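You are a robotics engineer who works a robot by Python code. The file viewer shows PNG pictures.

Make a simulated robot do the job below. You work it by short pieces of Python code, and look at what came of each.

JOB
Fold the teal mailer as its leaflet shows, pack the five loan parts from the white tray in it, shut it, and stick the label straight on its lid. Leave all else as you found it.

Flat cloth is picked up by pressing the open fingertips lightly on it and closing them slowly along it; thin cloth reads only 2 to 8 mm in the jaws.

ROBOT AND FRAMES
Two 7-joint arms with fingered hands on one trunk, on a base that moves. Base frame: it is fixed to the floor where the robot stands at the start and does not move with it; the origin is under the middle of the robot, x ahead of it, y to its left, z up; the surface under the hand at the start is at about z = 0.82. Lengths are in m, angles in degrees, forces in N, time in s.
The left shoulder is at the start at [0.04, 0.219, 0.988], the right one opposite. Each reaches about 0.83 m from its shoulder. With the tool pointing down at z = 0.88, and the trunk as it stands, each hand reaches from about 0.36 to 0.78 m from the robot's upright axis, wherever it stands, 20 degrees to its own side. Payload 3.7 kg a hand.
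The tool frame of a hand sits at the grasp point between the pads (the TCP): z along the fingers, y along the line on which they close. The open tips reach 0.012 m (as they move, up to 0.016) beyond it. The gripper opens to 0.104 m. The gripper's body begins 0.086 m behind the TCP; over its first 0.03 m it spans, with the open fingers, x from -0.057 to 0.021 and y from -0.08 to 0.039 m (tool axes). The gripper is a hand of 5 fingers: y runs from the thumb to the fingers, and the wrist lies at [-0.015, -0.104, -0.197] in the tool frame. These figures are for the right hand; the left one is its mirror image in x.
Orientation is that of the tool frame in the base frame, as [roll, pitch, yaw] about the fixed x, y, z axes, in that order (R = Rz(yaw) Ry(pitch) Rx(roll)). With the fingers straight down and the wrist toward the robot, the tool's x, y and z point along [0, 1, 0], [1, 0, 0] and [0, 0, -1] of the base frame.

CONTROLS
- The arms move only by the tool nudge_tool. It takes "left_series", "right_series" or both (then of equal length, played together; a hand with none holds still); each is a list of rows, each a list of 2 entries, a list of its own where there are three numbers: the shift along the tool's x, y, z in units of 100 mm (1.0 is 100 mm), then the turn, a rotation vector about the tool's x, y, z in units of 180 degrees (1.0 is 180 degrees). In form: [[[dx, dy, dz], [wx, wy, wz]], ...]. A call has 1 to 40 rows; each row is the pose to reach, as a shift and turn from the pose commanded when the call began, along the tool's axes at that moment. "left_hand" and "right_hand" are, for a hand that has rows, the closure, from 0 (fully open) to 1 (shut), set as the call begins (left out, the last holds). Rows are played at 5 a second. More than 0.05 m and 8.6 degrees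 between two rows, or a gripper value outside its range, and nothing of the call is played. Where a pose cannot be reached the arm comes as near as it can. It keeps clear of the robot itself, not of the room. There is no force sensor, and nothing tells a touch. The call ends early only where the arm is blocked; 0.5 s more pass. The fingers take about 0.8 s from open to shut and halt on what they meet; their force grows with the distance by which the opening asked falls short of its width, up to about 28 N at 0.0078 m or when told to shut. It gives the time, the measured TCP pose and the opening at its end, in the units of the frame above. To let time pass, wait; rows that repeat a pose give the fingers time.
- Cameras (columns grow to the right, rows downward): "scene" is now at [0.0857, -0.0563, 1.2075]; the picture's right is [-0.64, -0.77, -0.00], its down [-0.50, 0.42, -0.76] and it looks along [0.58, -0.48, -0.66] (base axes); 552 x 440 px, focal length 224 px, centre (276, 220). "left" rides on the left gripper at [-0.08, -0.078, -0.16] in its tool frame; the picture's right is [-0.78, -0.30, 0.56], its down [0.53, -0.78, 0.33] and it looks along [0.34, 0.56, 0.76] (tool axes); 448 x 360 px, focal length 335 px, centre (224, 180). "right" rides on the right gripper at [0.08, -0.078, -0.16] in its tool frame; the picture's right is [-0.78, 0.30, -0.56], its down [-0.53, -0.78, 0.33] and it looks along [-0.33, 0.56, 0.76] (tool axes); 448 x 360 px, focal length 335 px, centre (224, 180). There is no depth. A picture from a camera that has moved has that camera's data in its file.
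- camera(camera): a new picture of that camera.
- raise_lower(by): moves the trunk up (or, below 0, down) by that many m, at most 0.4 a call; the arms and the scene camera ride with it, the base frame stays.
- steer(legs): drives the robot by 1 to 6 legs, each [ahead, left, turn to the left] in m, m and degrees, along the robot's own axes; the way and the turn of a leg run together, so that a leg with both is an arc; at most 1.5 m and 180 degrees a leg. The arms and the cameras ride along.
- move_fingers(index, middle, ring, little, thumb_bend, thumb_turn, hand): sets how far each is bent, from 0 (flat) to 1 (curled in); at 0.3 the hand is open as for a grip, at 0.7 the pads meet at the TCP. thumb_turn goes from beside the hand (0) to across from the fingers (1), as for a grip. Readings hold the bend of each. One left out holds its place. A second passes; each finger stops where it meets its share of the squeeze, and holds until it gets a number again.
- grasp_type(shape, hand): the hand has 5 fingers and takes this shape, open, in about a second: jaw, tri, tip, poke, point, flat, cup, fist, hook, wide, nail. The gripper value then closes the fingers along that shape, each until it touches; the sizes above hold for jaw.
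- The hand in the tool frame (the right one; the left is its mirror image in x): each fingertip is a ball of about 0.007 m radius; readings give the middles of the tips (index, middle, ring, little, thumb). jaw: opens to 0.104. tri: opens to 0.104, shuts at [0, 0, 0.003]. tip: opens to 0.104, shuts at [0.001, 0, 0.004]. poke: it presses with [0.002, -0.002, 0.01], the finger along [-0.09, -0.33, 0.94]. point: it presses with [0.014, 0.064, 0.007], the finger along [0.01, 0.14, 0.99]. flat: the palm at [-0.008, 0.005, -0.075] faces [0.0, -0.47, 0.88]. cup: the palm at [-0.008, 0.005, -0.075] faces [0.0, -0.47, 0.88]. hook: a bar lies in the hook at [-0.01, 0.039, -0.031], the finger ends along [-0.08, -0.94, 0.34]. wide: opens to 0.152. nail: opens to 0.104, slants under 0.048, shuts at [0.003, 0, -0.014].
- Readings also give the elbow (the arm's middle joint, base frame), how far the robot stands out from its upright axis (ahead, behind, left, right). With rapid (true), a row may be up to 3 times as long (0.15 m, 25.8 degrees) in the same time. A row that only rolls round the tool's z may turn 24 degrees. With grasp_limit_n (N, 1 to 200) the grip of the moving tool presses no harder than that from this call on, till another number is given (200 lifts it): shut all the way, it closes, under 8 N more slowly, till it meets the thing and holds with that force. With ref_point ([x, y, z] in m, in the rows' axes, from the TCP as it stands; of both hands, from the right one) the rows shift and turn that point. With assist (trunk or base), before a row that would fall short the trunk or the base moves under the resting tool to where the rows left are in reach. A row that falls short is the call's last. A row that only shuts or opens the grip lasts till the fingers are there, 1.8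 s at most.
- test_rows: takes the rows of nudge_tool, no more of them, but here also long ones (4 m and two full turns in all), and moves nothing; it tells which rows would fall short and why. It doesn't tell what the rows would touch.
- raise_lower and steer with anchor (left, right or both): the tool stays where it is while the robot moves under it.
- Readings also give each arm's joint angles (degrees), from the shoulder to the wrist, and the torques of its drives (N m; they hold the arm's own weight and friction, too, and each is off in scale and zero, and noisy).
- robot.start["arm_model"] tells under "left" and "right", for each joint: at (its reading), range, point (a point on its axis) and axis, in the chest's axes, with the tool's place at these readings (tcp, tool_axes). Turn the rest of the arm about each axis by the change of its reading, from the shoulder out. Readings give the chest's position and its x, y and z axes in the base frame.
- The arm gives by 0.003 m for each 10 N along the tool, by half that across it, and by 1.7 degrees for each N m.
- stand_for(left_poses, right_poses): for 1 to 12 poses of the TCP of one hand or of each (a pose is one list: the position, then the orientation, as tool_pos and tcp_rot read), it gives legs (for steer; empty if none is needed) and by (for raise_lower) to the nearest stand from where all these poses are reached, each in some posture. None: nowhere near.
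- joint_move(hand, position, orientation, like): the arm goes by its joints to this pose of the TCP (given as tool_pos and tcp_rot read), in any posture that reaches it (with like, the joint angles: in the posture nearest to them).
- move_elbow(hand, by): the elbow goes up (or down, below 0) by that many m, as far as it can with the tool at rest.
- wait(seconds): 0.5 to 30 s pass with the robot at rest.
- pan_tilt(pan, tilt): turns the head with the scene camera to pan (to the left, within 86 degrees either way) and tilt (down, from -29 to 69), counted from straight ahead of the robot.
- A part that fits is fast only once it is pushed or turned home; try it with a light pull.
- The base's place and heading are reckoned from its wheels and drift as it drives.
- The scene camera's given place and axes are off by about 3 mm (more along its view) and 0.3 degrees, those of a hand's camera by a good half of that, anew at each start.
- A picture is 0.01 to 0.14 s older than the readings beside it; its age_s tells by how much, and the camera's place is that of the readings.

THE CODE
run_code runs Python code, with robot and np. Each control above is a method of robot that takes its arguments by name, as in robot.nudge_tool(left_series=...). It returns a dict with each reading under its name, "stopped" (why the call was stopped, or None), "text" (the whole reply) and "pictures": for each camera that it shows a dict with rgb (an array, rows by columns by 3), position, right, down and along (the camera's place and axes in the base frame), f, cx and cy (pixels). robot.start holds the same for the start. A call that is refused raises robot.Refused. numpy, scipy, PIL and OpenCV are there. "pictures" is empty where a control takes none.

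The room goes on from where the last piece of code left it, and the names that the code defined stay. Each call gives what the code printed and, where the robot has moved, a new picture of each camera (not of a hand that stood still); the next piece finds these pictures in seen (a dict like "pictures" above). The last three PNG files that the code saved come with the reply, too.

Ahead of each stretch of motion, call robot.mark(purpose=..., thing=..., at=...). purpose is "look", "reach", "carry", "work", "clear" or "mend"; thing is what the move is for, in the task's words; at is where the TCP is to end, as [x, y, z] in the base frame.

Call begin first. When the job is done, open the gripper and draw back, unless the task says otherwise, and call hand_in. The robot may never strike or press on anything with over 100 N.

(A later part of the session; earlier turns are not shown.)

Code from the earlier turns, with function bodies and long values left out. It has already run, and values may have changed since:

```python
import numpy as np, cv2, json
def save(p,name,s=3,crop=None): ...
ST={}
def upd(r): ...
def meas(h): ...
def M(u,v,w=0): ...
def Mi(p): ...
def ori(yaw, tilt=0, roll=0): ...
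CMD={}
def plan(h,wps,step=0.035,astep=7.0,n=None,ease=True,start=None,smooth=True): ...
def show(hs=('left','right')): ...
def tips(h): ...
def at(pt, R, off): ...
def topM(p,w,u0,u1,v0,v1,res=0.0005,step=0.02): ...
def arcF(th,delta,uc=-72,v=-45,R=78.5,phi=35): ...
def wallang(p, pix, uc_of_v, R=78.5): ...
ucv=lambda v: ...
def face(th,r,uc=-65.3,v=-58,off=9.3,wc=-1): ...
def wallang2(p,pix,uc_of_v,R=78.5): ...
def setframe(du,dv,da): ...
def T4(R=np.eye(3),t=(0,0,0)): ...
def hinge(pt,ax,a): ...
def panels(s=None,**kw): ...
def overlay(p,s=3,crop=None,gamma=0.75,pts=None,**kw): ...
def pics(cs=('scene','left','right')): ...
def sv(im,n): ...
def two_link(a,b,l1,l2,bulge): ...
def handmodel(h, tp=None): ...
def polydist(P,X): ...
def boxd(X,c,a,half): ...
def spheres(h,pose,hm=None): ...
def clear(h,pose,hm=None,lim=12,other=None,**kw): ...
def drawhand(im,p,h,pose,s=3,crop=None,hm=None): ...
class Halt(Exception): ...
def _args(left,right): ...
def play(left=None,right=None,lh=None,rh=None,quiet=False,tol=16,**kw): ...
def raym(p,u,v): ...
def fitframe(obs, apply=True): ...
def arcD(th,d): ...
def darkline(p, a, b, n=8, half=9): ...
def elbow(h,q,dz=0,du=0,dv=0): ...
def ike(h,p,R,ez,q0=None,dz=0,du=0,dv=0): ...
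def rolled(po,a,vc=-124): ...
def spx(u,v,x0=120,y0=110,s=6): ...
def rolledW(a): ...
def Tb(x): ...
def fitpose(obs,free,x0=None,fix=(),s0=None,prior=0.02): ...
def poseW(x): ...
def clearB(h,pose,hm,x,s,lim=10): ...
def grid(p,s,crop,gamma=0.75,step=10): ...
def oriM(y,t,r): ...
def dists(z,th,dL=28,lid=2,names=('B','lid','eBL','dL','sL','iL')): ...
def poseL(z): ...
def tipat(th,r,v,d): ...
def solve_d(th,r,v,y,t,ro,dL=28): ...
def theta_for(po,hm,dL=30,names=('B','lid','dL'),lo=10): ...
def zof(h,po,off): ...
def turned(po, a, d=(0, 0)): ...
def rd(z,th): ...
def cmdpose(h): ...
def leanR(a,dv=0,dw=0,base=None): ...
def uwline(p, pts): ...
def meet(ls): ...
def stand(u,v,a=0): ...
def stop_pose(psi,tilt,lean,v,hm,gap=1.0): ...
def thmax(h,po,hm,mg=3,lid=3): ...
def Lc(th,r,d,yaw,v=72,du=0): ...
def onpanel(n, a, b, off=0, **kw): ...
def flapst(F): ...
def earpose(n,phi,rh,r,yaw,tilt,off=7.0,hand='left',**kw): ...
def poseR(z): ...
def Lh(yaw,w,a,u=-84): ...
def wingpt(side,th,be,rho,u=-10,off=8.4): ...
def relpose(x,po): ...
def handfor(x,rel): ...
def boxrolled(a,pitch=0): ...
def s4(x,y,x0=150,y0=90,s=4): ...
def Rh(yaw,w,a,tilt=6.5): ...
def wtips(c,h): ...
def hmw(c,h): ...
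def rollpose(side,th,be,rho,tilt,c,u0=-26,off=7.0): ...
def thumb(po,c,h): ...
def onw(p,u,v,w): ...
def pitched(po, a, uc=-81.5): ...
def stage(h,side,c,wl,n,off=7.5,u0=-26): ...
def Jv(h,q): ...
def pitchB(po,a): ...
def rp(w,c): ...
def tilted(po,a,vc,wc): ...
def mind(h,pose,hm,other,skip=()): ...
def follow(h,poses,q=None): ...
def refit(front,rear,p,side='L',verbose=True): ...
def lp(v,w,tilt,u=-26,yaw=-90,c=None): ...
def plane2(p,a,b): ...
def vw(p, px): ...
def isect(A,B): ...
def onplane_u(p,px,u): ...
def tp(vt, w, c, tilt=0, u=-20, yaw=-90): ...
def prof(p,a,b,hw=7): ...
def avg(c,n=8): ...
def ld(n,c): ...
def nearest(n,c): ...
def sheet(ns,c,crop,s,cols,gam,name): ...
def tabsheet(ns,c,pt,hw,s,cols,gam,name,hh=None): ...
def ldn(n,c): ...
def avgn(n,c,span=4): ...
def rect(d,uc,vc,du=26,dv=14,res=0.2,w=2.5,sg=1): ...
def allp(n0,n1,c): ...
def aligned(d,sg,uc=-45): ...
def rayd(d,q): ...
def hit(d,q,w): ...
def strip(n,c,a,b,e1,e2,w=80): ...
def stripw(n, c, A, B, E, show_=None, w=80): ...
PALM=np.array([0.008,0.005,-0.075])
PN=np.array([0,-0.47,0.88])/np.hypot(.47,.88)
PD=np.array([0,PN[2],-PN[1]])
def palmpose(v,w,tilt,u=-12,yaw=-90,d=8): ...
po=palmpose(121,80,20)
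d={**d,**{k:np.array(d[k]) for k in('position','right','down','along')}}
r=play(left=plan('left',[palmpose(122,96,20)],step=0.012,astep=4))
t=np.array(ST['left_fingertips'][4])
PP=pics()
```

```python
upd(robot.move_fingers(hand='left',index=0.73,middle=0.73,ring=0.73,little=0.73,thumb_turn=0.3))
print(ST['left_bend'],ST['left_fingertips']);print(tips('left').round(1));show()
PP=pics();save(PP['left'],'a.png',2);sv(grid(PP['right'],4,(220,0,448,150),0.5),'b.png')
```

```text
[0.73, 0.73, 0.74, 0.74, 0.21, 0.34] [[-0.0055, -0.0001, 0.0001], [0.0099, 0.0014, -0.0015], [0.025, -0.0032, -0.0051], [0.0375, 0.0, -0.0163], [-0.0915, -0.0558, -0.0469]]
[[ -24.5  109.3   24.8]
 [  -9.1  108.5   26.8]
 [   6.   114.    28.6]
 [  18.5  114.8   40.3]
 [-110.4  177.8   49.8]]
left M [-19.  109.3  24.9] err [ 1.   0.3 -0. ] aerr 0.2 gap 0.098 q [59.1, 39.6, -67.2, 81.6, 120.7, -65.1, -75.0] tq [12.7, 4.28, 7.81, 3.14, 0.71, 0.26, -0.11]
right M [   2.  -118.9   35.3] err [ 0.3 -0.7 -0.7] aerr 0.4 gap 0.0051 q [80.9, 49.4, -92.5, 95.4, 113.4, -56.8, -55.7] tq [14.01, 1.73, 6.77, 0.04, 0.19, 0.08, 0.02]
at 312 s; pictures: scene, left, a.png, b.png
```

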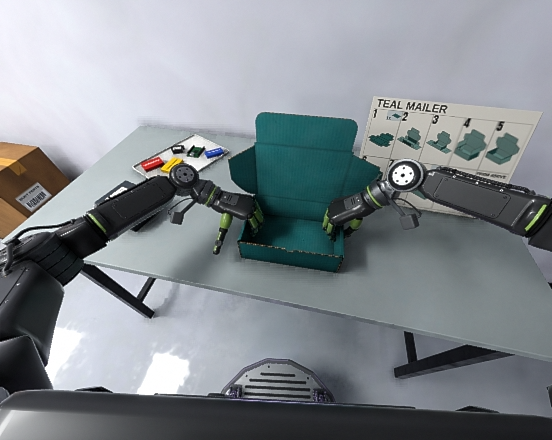

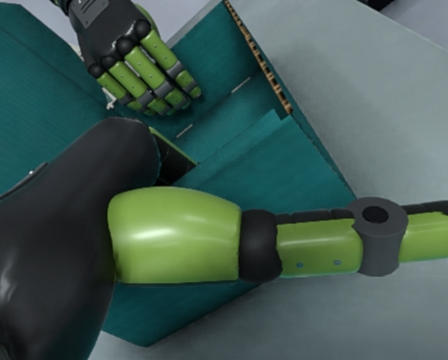

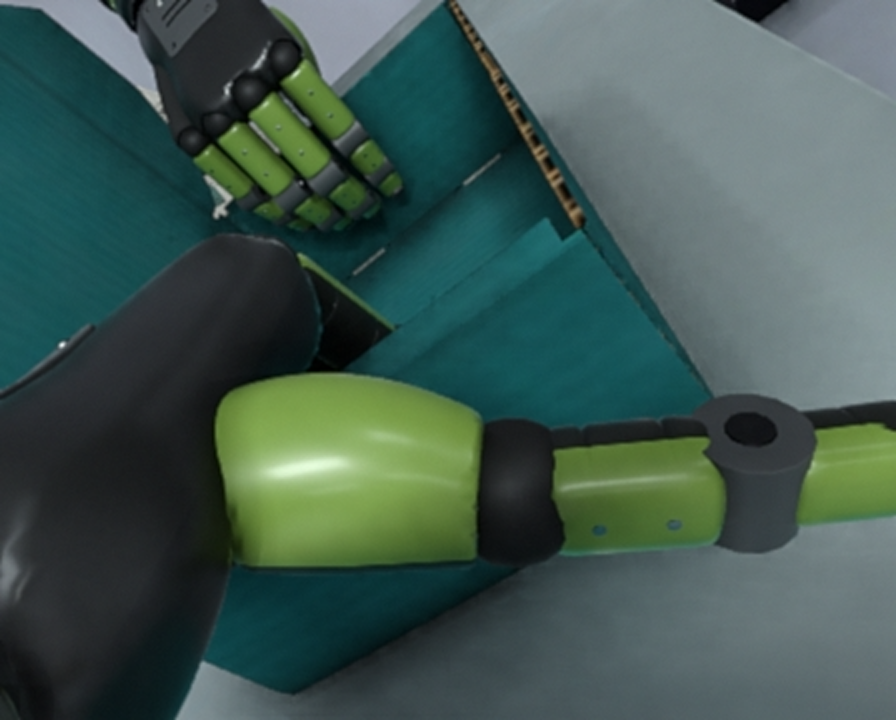

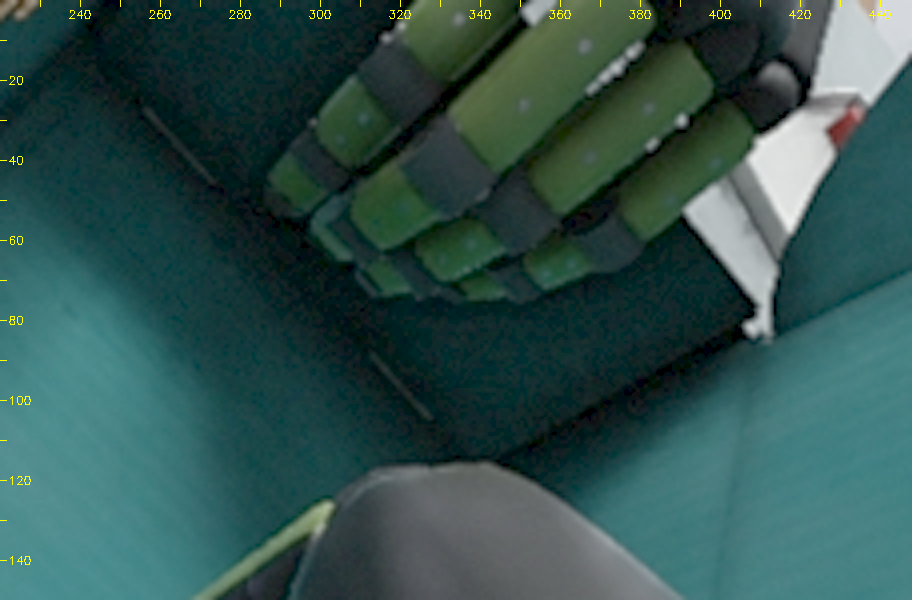

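```python
def look3(gl=0.8):
    global PP
    PP={c:avg(c,4) for c in('left','right')}
    for c in PP:
        for k in('position','right','down','along'): PP[c][k]=np.array(PP[c][k])
    sv(grid(PP['left'],4,(180,20,400,200),gl),'a.png');sv(grid(PP['right'],5,(230,0,448,140),0.45),'b.png')
r=play(left=plan('left',[palmpose(122,79,20)],step=0.006))
print(ST['left_bend'],ST['left_fingertips']);print(tips('left').round(1));show(['right'])
look3()
```

```text
left M [-19.5 108.7  11. ] err [ 0.5 -0.3  3.1] aerr 0.2 gap 0.0982 q [57.6, 38.8, -67.1, 79.9, 120.2, -64.8, -76.9] tq [10.7, 4.06, 5.6, 2.34, 0.16, 0.05, 0.02]
[0.73, 0.73, 0.73, 0.73, 0.23, 0.34] [[-0.0062, 0.0017, -0.0001], [0.011, 0.0004, -0.0005], [0.0275, 0.0013, -0.0045], [0.0388, 0.0031, -0.0157], [-0.0922, -0.0554, -0.0462]]
[[ -25.7  107.1   11.7]
 [  -8.5  108.4   11.6]
 [   8.   108.9   15.8]
 [  19.3  111.    27. ]
 [-111.7  176.6   35.3]]
right M [   2.4 -120.1   35.2] err [ 0.8 -2.  -0.8] aerr 0.3 gap 0.005 q [80.9, 49.4, -92.6, 95.3, 113.4, -56.8, -55.8] tq [14.09, 1.01, 7.02, -0.06, 0.26, 0.13, 0.05]
left 3.7839777856339656
right 1.76268406789003
at 313 s; pictures: scene, left, a.png, b.png
```

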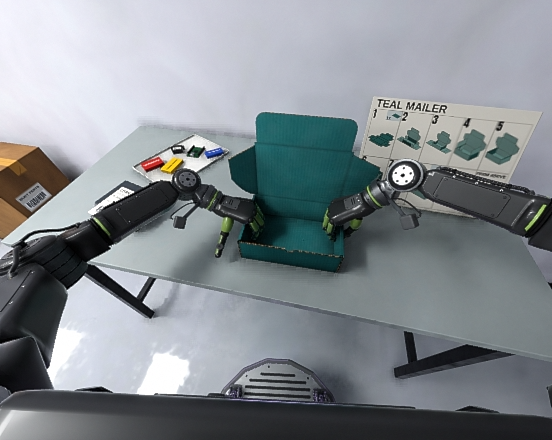

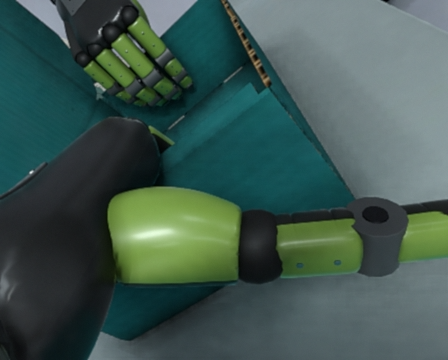

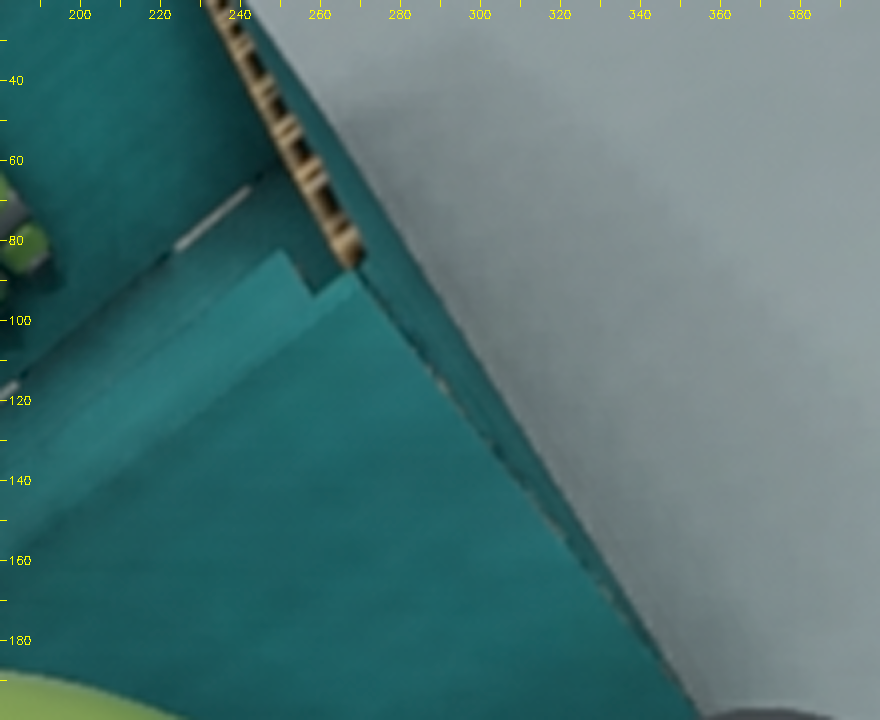

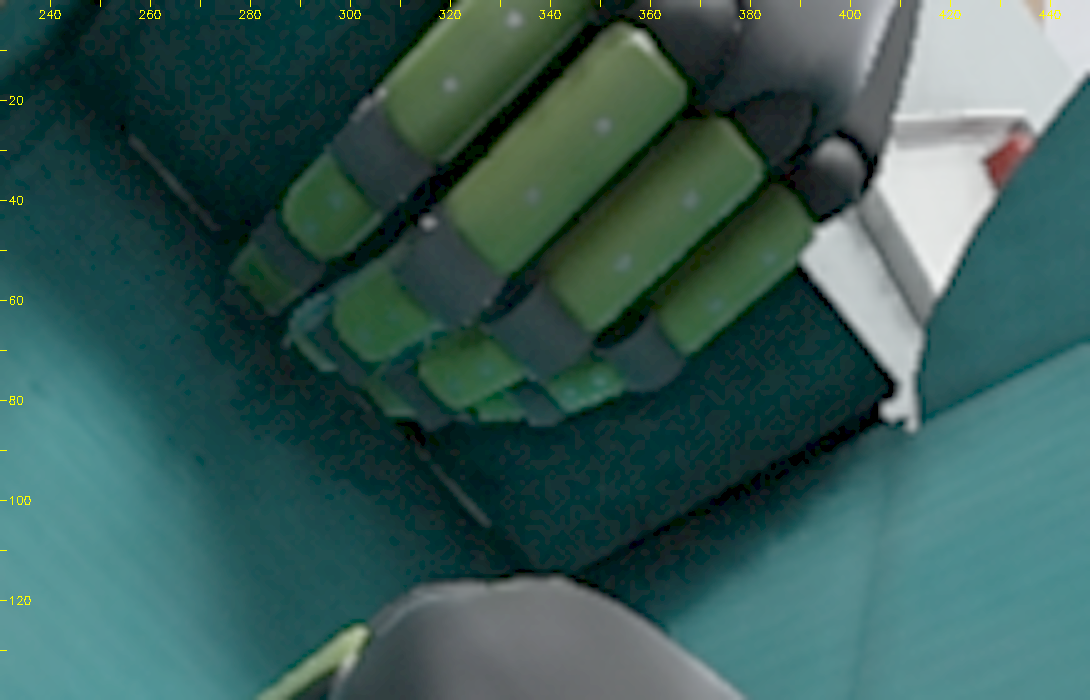

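```python
def stripm(d,A,B,E,w=80):
    pA=hit(d,A,w);ud=hit(d,E,w)-hit(d,B,w);ud/=np.linalg.norm(ud)
    r=rayd(d,A);rp=r-ud*(r@ud);rp/=np.linalg.norm(rp);nn=np.cross(ud,rp);nn*=np.sign(nn@(rayd(d,B)-r))
    el=np.degrees(np.arcsin(-rp[2]))
    us=np.arange(-8,14,0.1);ns=np.arange(-5,12,0.1)
    U,N=np.meshgrid(us,ns);P=pA+(U[...,None]*ud+N[...,None]*nn)/1000
    D=P-d['position'];z=D@d['along'];x=d['cx']+d['f']*(D@d['right'])/z;y=d['cy']+d['f']*(D@d['down'])/z
    im=cv2.remap(d['rgb'].astype(np.float32),(x-.5).astype(np.float32),(y-.5).astype(np.float32),cv2.INTER_CUBIC);g=im[...,1]+im[...,2]
    def edge(u0,u1,n0,n1):
        pr=g[:,(us>u0)&(us<u1)].mean(1);dd=np.abs(np.gradient(cv2.GaussianBlur(pr[:,None],(0,0),2)[:,0]));dd[(ns<n0)|(ns>n1)]=0;return ns[dd.argmax()]
    e1=edge(-2.8,-1.2,-1.3,1.3);e2=edge(1.5,6,2.5,9);a=e2-e1
    print('el %.1f app %.2f tilt %.0f'%(el,a,np.degrees(np.arcsin(min(1,a/6.5)))-el),'A',Mi(pA).round(1))
    im=(255*(np.clip(im[::-1],0,255)/255)**0.6).astype(np.uint8)
    for e,x0,x1 in((e1,52,68),(e2,95,140)): y=int((12-e)*10)-1;cv2.line(im,(x0,y),(x1,y),(255,0,0))
    return cv2.resize(im,None,fx=3,fy=3)
sv(stripm(PP['left'],(258.5,94.5),(250,82.5),(205,117)),'c.png')
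p_,R_=meas('left')
for d_ in(-20,-10,0,8,16): print(d_,Mi(p_+R_@(PALM+PD*d_/1000)).round(1))
for w in(80,82,84): print(w,Mi(hit(PP['left'],(250,82.5),w)).round(1))
sv(grid(avg('scene',4),10,(205,185,285,265),0.6),'a.png')
```

```text
el 25.6 app 5.00 tilt 25 A [-83.9 124.1  80. ]
-20 [-11.7 149.3  86.1]
-10 [-11.7 139.4  84.7]
0 [-11.7 129.5  83.3]
8 [-11.7 121.5  82.1]
16 [-11.7 113.6  81. ]
80 [-82.6 110.9  80. ]
82 [-83.2 115.6  82. ]
84 [-83.8 120.3  84. ]
scene 0.6527530636090604
at 313 s; pictures: c.png, a.png
```

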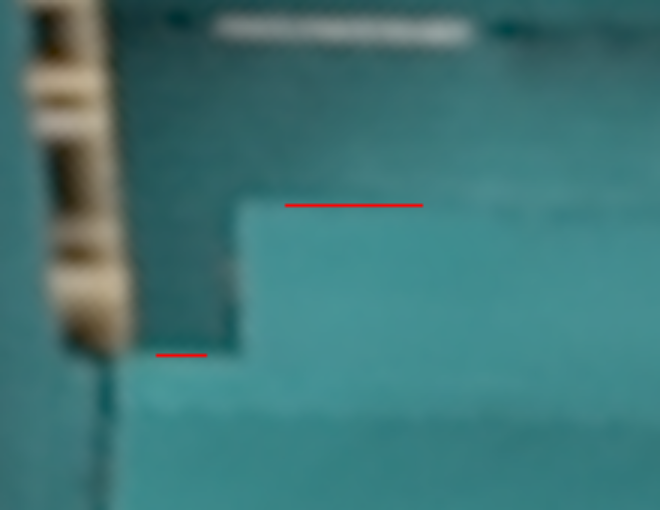

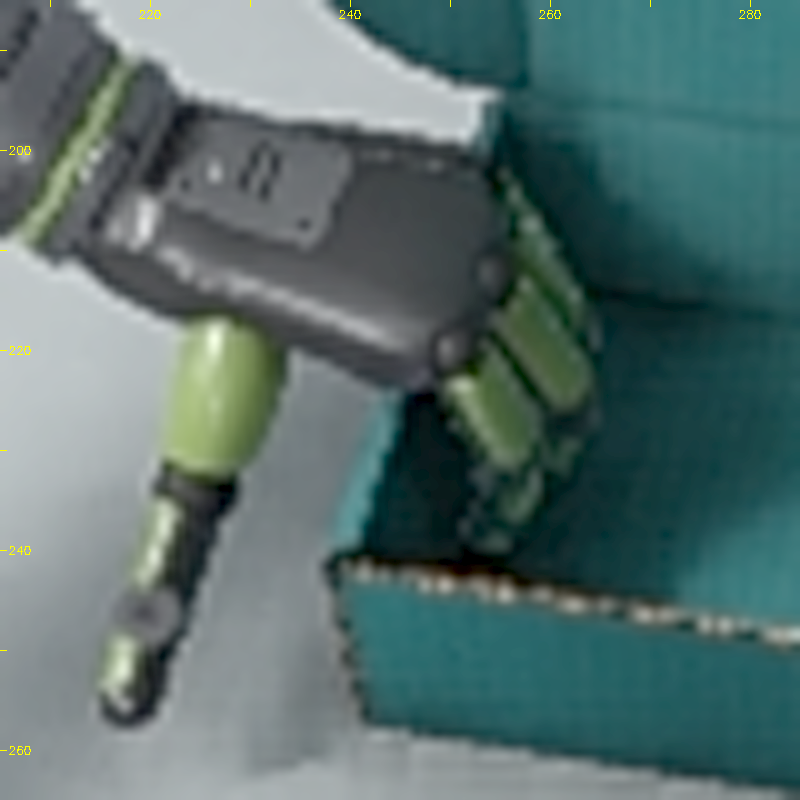

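```python
r=play(left=plan('left',[palmpose(122,71,20)],step=0.004),tol=20)
print(ST['left_bend'],ST['left_fingertips']);print(tips('left').round(1));show(['right'])
look3()
```

```text
left M [-17.6 107.6  11.2] err [ 2.4 -1.3 11.3] aerr 0.5 gap 0.0988 q [57.4, 38.3, -66.8, 79.1, 120.4, -65.0, -77.5] tq [5.84, 5.21, 2.28, -0.34, -1.97, -0.1, -0.38]
[0.73, 0.73, 0.73, 0.73, 0.23, 0.34] [[-0.0046, 0.0017, 0.0], [0.011, 0.0004, -0.0005], [0.0275, 0.0013, -0.0045], [0.0401, 0.004, -0.0161], [-0.0922, -0.0554, -0.0462]]
[[ -22.2  106.    11.8]
 [  -6.6  107.4   11.9]
 [   9.8  107.9   16.1]
 [  22.4  109.4   28. ]
 [-109.9  175.7   34.7]]
right M [   2.  -120.3   35.2] err [ 0.4 -2.1 -0.8] aerr 0.3 gap 0.005 q [80.8, 49.2, -92.6, 95.0, 113.5, -56.9, -56.0] tq [13.98, 1.01, 7.0, -0.01, 0.3, 0.02, 0.08]
left 3.5614927832966745
right 3.104886812097192
at 314 s; pictures: scene, a.png, b.png
```

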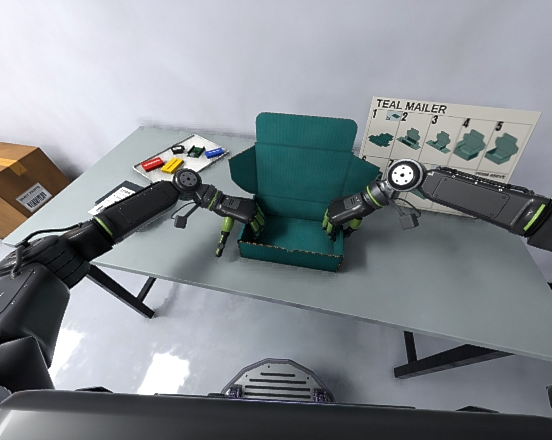

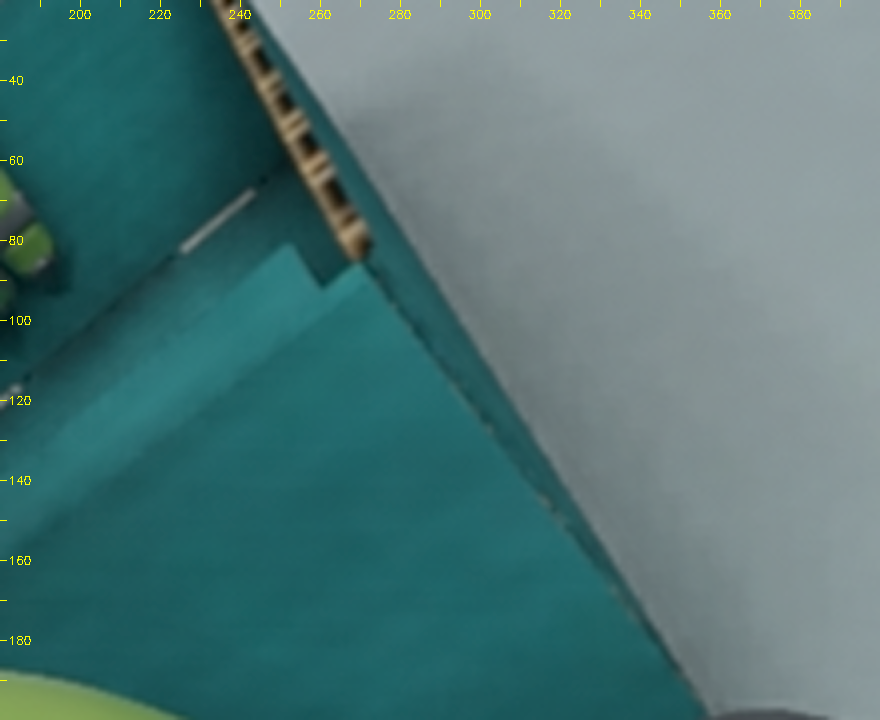

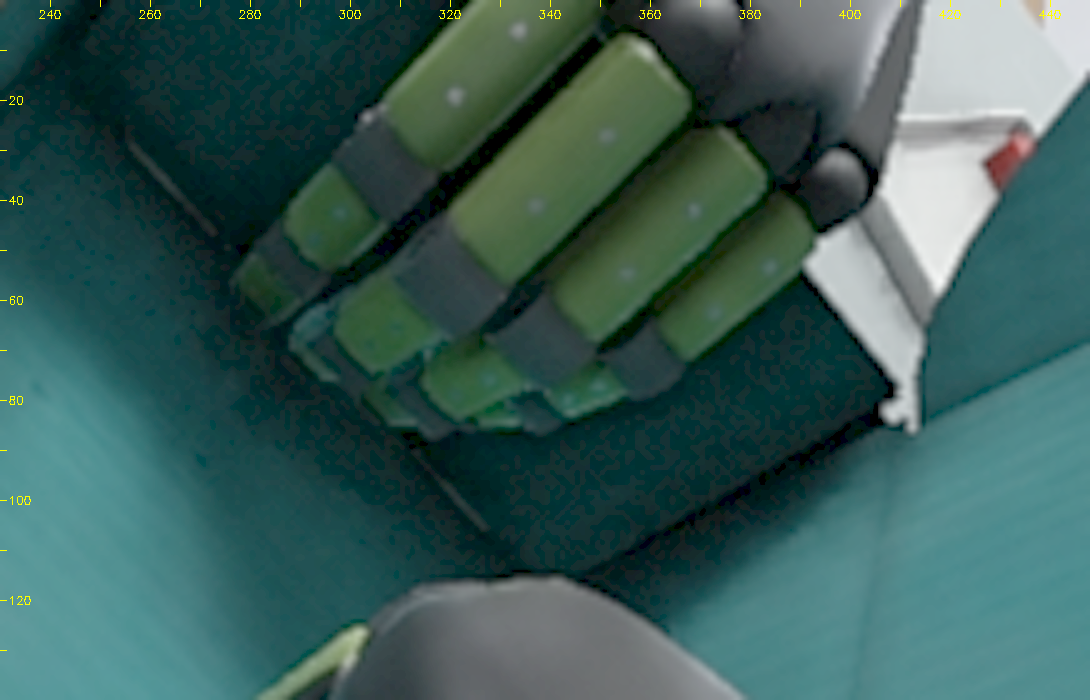

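```python
def avgf(c,n=24):
    ps=[robot.camera(camera=c)['pictures'][c] for i in range(n)]
    p=dict(ps[0]);p['rgb']=np.mean([q['rgb'].astype(np.float32) for q in ps],0)
    for k in('position','right','down','along'): p[k]=np.array(p[k])
    return p
def tabview(d,sg=1,ucs=(-45,45),vc=121,s=2.2):
    o=[]
    for uc in ucs:
        im,us,vs=rect(d,uc,sg*vc,du=32,dv=18,sg=sg);g=im[...,1]
        lo,hi=np.percentile(g,0.3),np.percentile(g,97)
        im=np.clip((im-np.percentile(im,0.3,axis=(0,1)))/(hi-lo)*0.8,0,1);im=cv2.resize((255*im**0.9).astype(np.uint8),None,fx=s,fy=s)
        for k in range(-15,16,5): y=int((18-k)/0.2*s);cv2.line(im,(0,y),(12,y),(255,255,0));cv2.putText(im,str(vc+k),(14,y+4),0,0.4,(255,255,0),1)
        o.append(im)
    return np.hstack(o)
RA=avgf('right',30);LA=avgf('left',12)
sv(np.vstack([tabview(RA),tabview(LA,-1)]),'a.png')
sv(stripm(LA,(260.7,92.5),(252.5,80.5),(205,117)),'c.png')
```

```text
el 25.0 app 5.10 tilt 27 A [-83.3 119.2  80. ]
at 314 s; pictures: a.png, c.png
```

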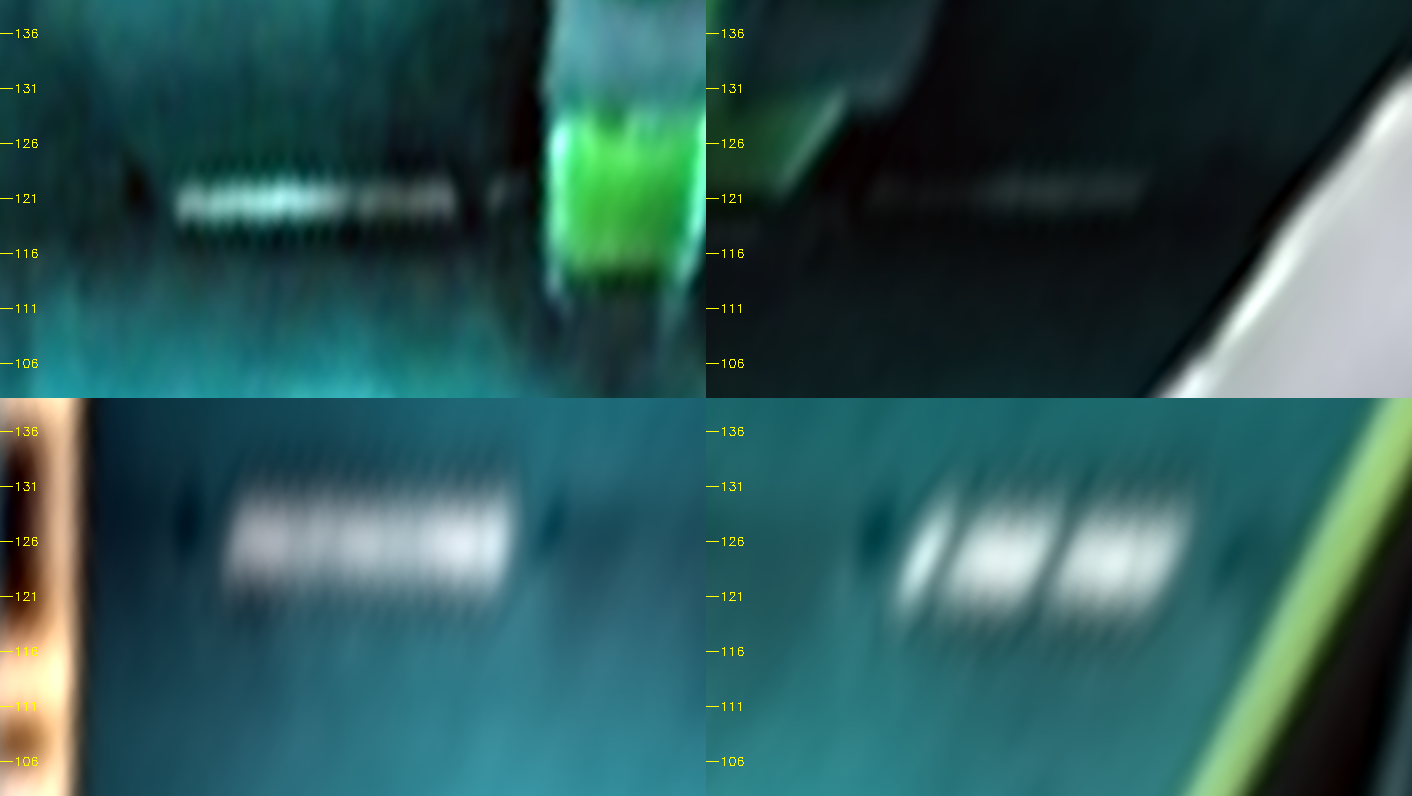

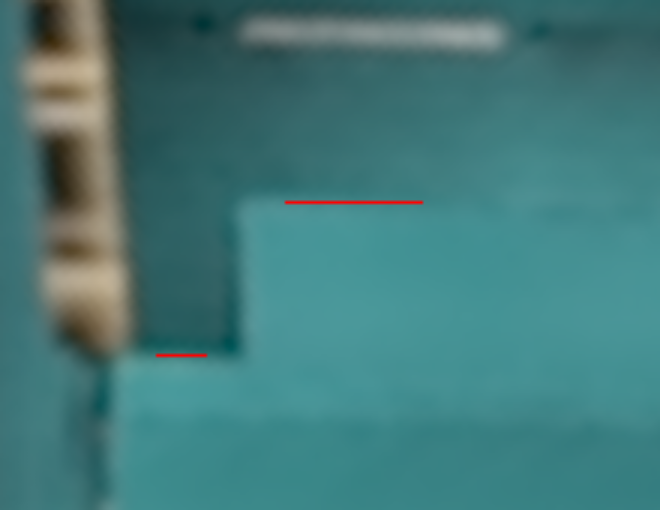

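```python
r=play(left=plan('left',[palmpose(122,80.5,20)],step=0.005),tol=20)
upd(robot.move_fingers(hand='left',index=0.68,middle=0.68,ring=0.68,little=0.66))
print(ST['left_bend'],ST['left_fingertips']);print(tips('left').round(1));show()
RB=avgf('right',24);LB=avgf('left',6)
sv(np.vstack([tabview(RA),tabview(RB)]),'a.png')
sv(grid({'rgb':RB['rgb'].astype(np.uint8)},5,(230,0,448,140),0.45),'b.png')
sv(grid({'rgb':LB['rgb'].astype(np.uint8)},4,(180,20,400,200),0.8),'c.png')
```

```text
left M [-18.7 108.8  10. ] err [ 1.3 -0.2  0.6] aerr 0.3 gap 0.0982 q [57.5, 38.6, -66.8, 79.7, 120.0, -65.2, -76.5] tq [11.64, 4.77, 6.7, 3.07, 0.4, 0.02, -0.07]
[0.69, 0.68, 0.7, 0.7, 0.16, 0.32] [[-0.0067, 0.0091, 0.0038], [0.01, 0.0106, 0.0039], [0.0255, 0.0079, -0.0008], [0.0419, 0.0104, -0.0127], [-0.0922, -0.0554, -0.0462]]
[[ -24.6   99.6   10.1]
 [  -7.9   98.1   10.5]
 [   7.6  102.2   14. ]
 [  24.   104.    26.1]
 [-110.   177.5   34.6]]
left M [-17.9 109.4  10.5] err [2.1 0.4 1.1] aerr 0.2 gap 0.1031 q [57.4, 38.7, -66.7, 79.8, 120.2, -65.1, -76.7] tq [10.69, 4.03, 6.2, 2.8, 0.22, -0.03, -0.15]
right M [   2.3 -120.2   35.3] err [ 0.7 -2.  -0.7] aerr 0.3 gap 0.0048 q [80.9, 49.4, -92.6, 95.4, 113.4, -56.8, -55.7] tq [14.53, 0.84, 7.13, 0.1, 0.22, 0.32, 0.06]
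at 317 s; pictures: scene, left, a.png, b.png, c.png
```

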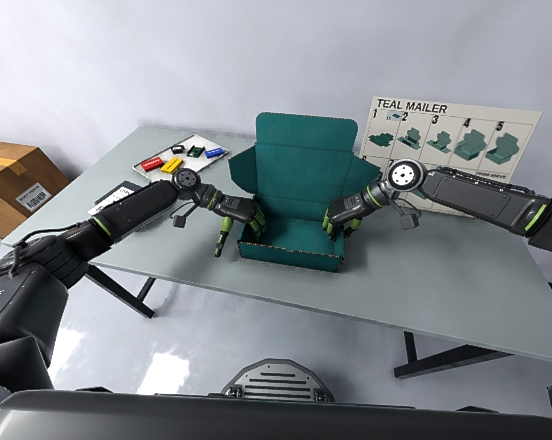

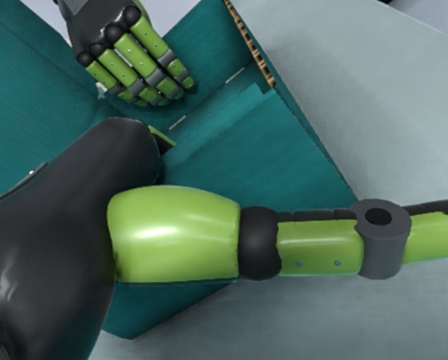

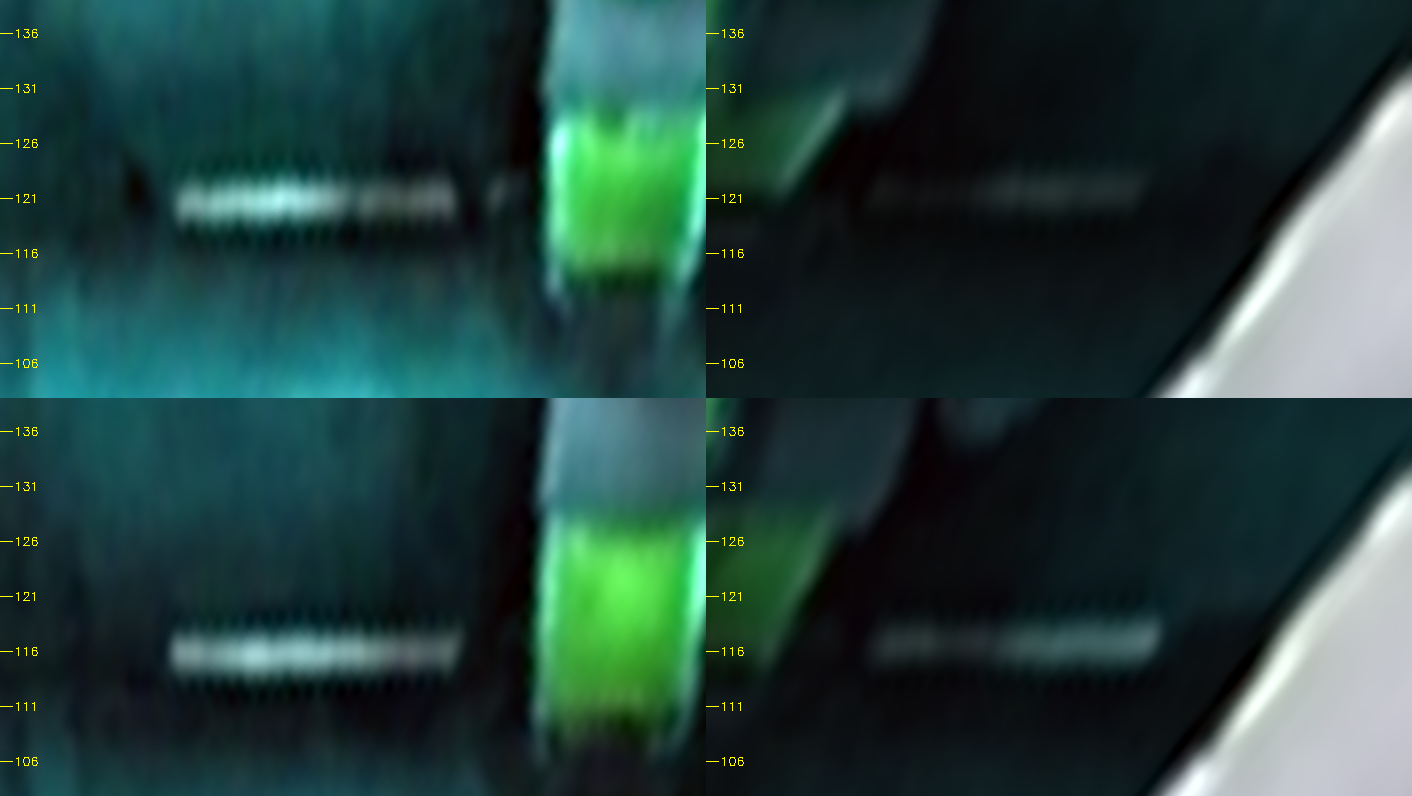

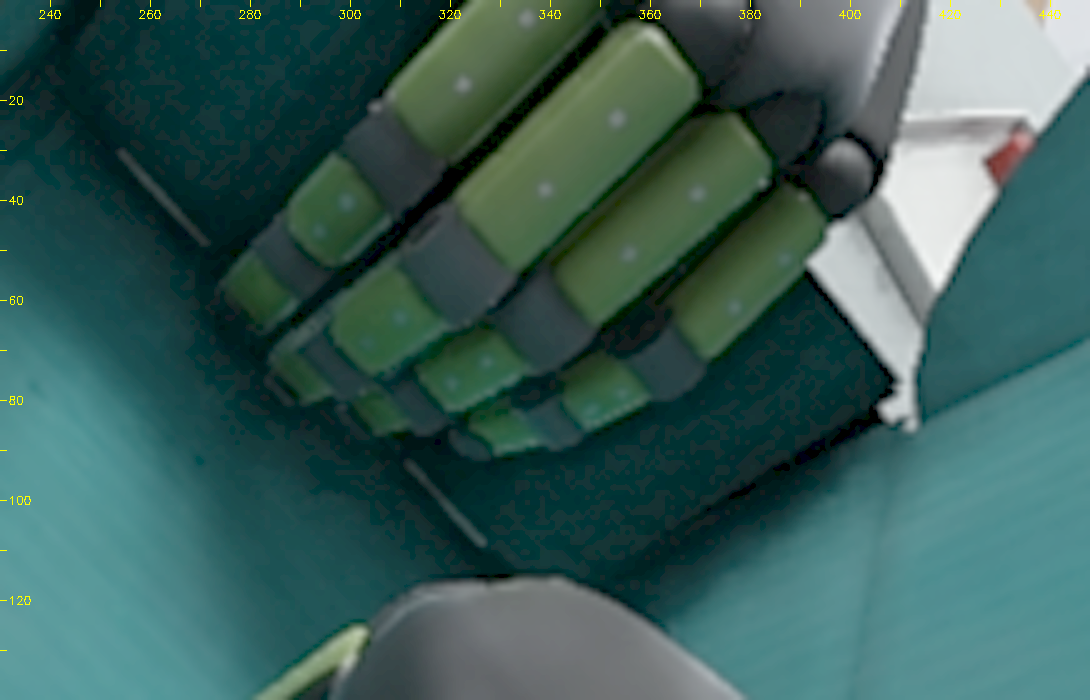

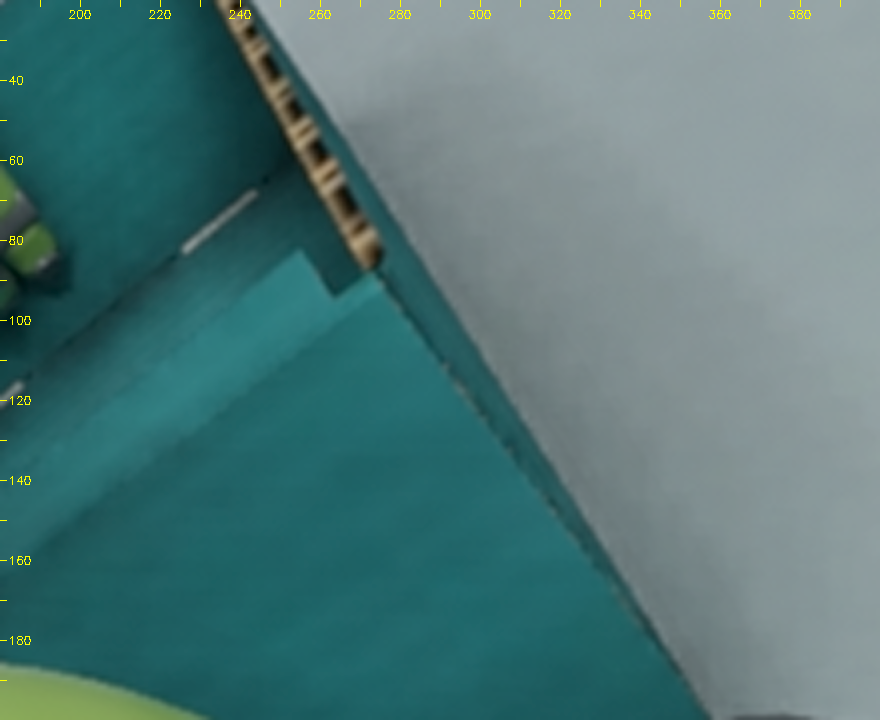

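```python
ims=[]
for d in allp(585,640,'left'):
    im,us,vs=rect(d,-45,-112,du=32,dv=22,sg=-1);im=(255*(np.clip(im,0,255)/255)**0.8).astype(np.uint8)
    cv2.putText(im,str(d['n']),(5,20),0,0.6,(255,255,0),2);ims.append(im)
while len(ims)%5: ims.append(ims[0]*0)
sv(np.vstack([np.hstack(ims[i:i+5]) for i in range(0,len(ims),5)]),'a.png')
sheet([586,591,597,603,607,612,617,622,627,632,638,645],'right',(0,0,448,360),1.1,3,0.5,'b.png')
```

```text
at 317 s; pictures: a.png, b.png
```

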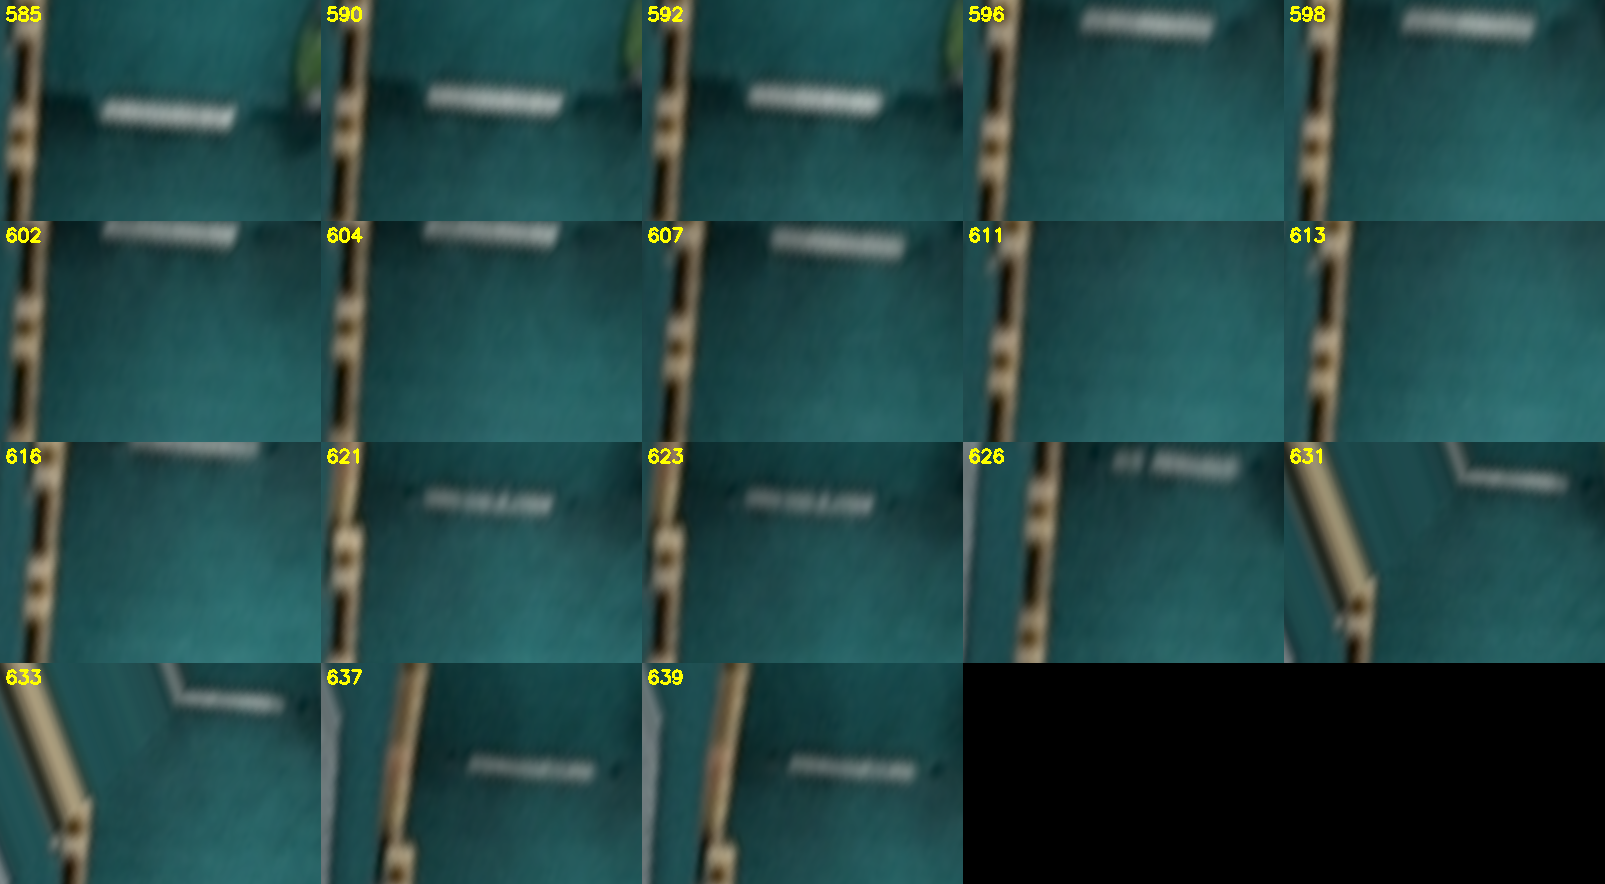

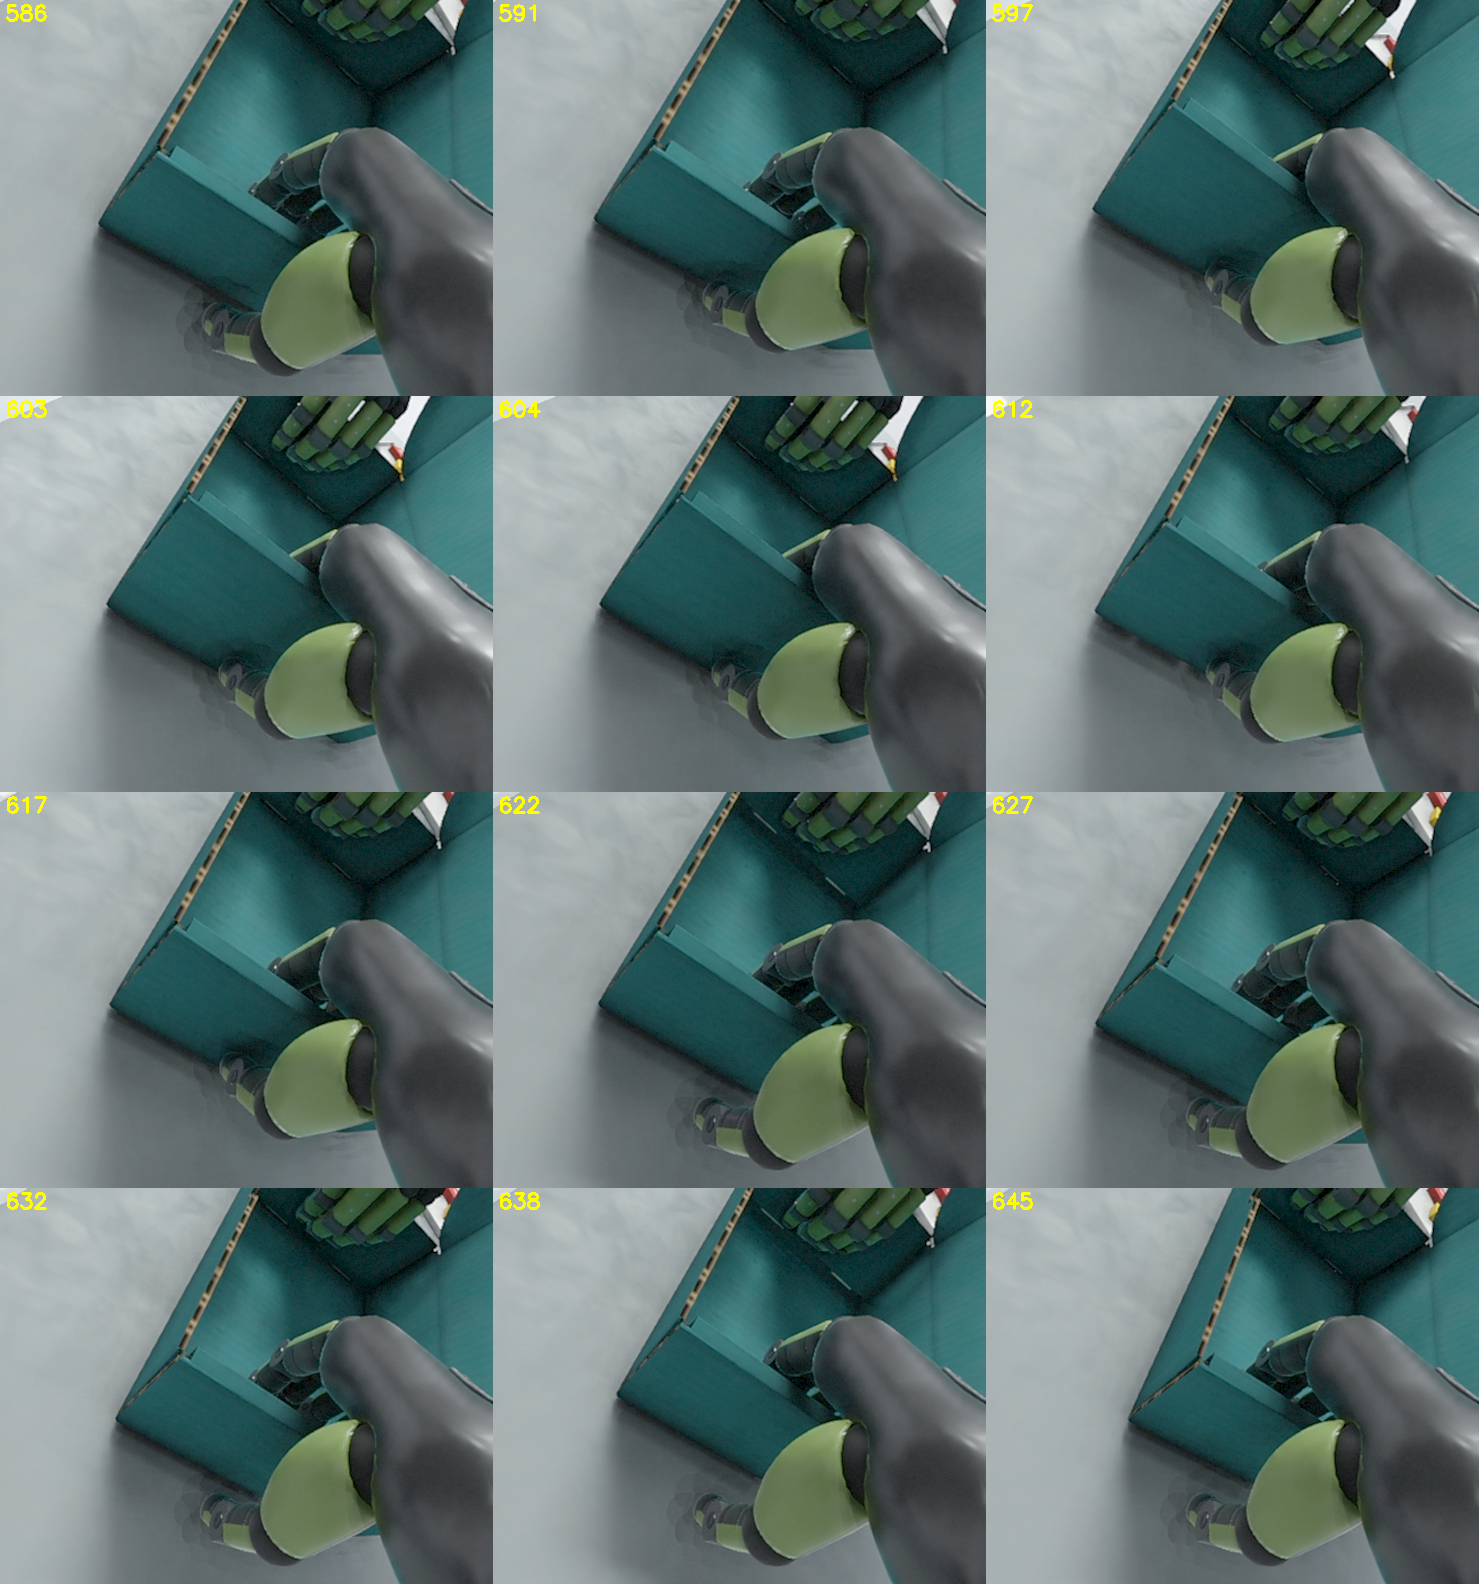

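```python
ims=[]
for n in(596,602,607,611,616,621,626,637,661,679,703,717):
    d=avgn(n,'left',3);a,b=aligned({**d},-1) if n not in(596,602,607,611,616) else (None,None)
    im,us,vs=rect(d,-45,-132 if n<620 else -120,du=30,dv=20,sg=-1)
    r_=cv2.GaussianBlur(im[...,0],(0,0),2);k=cv2.blur(r_-cv2.GaussianBlur(r_,(0,0),14),(110,3));k[:,:110]=0;k[:,-90:]=0;j=np.unravel_index(k.argmax(),k.shape)
    vc=vs[j[0]];uc=us[j[1]];im,us,vs=rect(d,uc,vc,du=24,dv=11,sg=-1);m=np.percentile(im[...,1],20)
    im=(255*np.clip(im/m*0.4,0,1)).astype(np.uint8);im=cv2.resize(im,None,fx=2.2,fy=2.2);cv2.line(im,(0,122),(25,122),(255,255,0));cv2.line(im,(505,122),(530,122),(255,255,0))
    cv2.putText(im,'%d v%.1f'%(d['n'],vc),(5,20),0,0.6,(255,255,0),2);ims.append(im)
sv(np.vstack([np.hstack(ims[i:i+3]) for i in range(0,len(ims),3)]),'a.png')
```

```text
at 317 s; pictures: a.png
```

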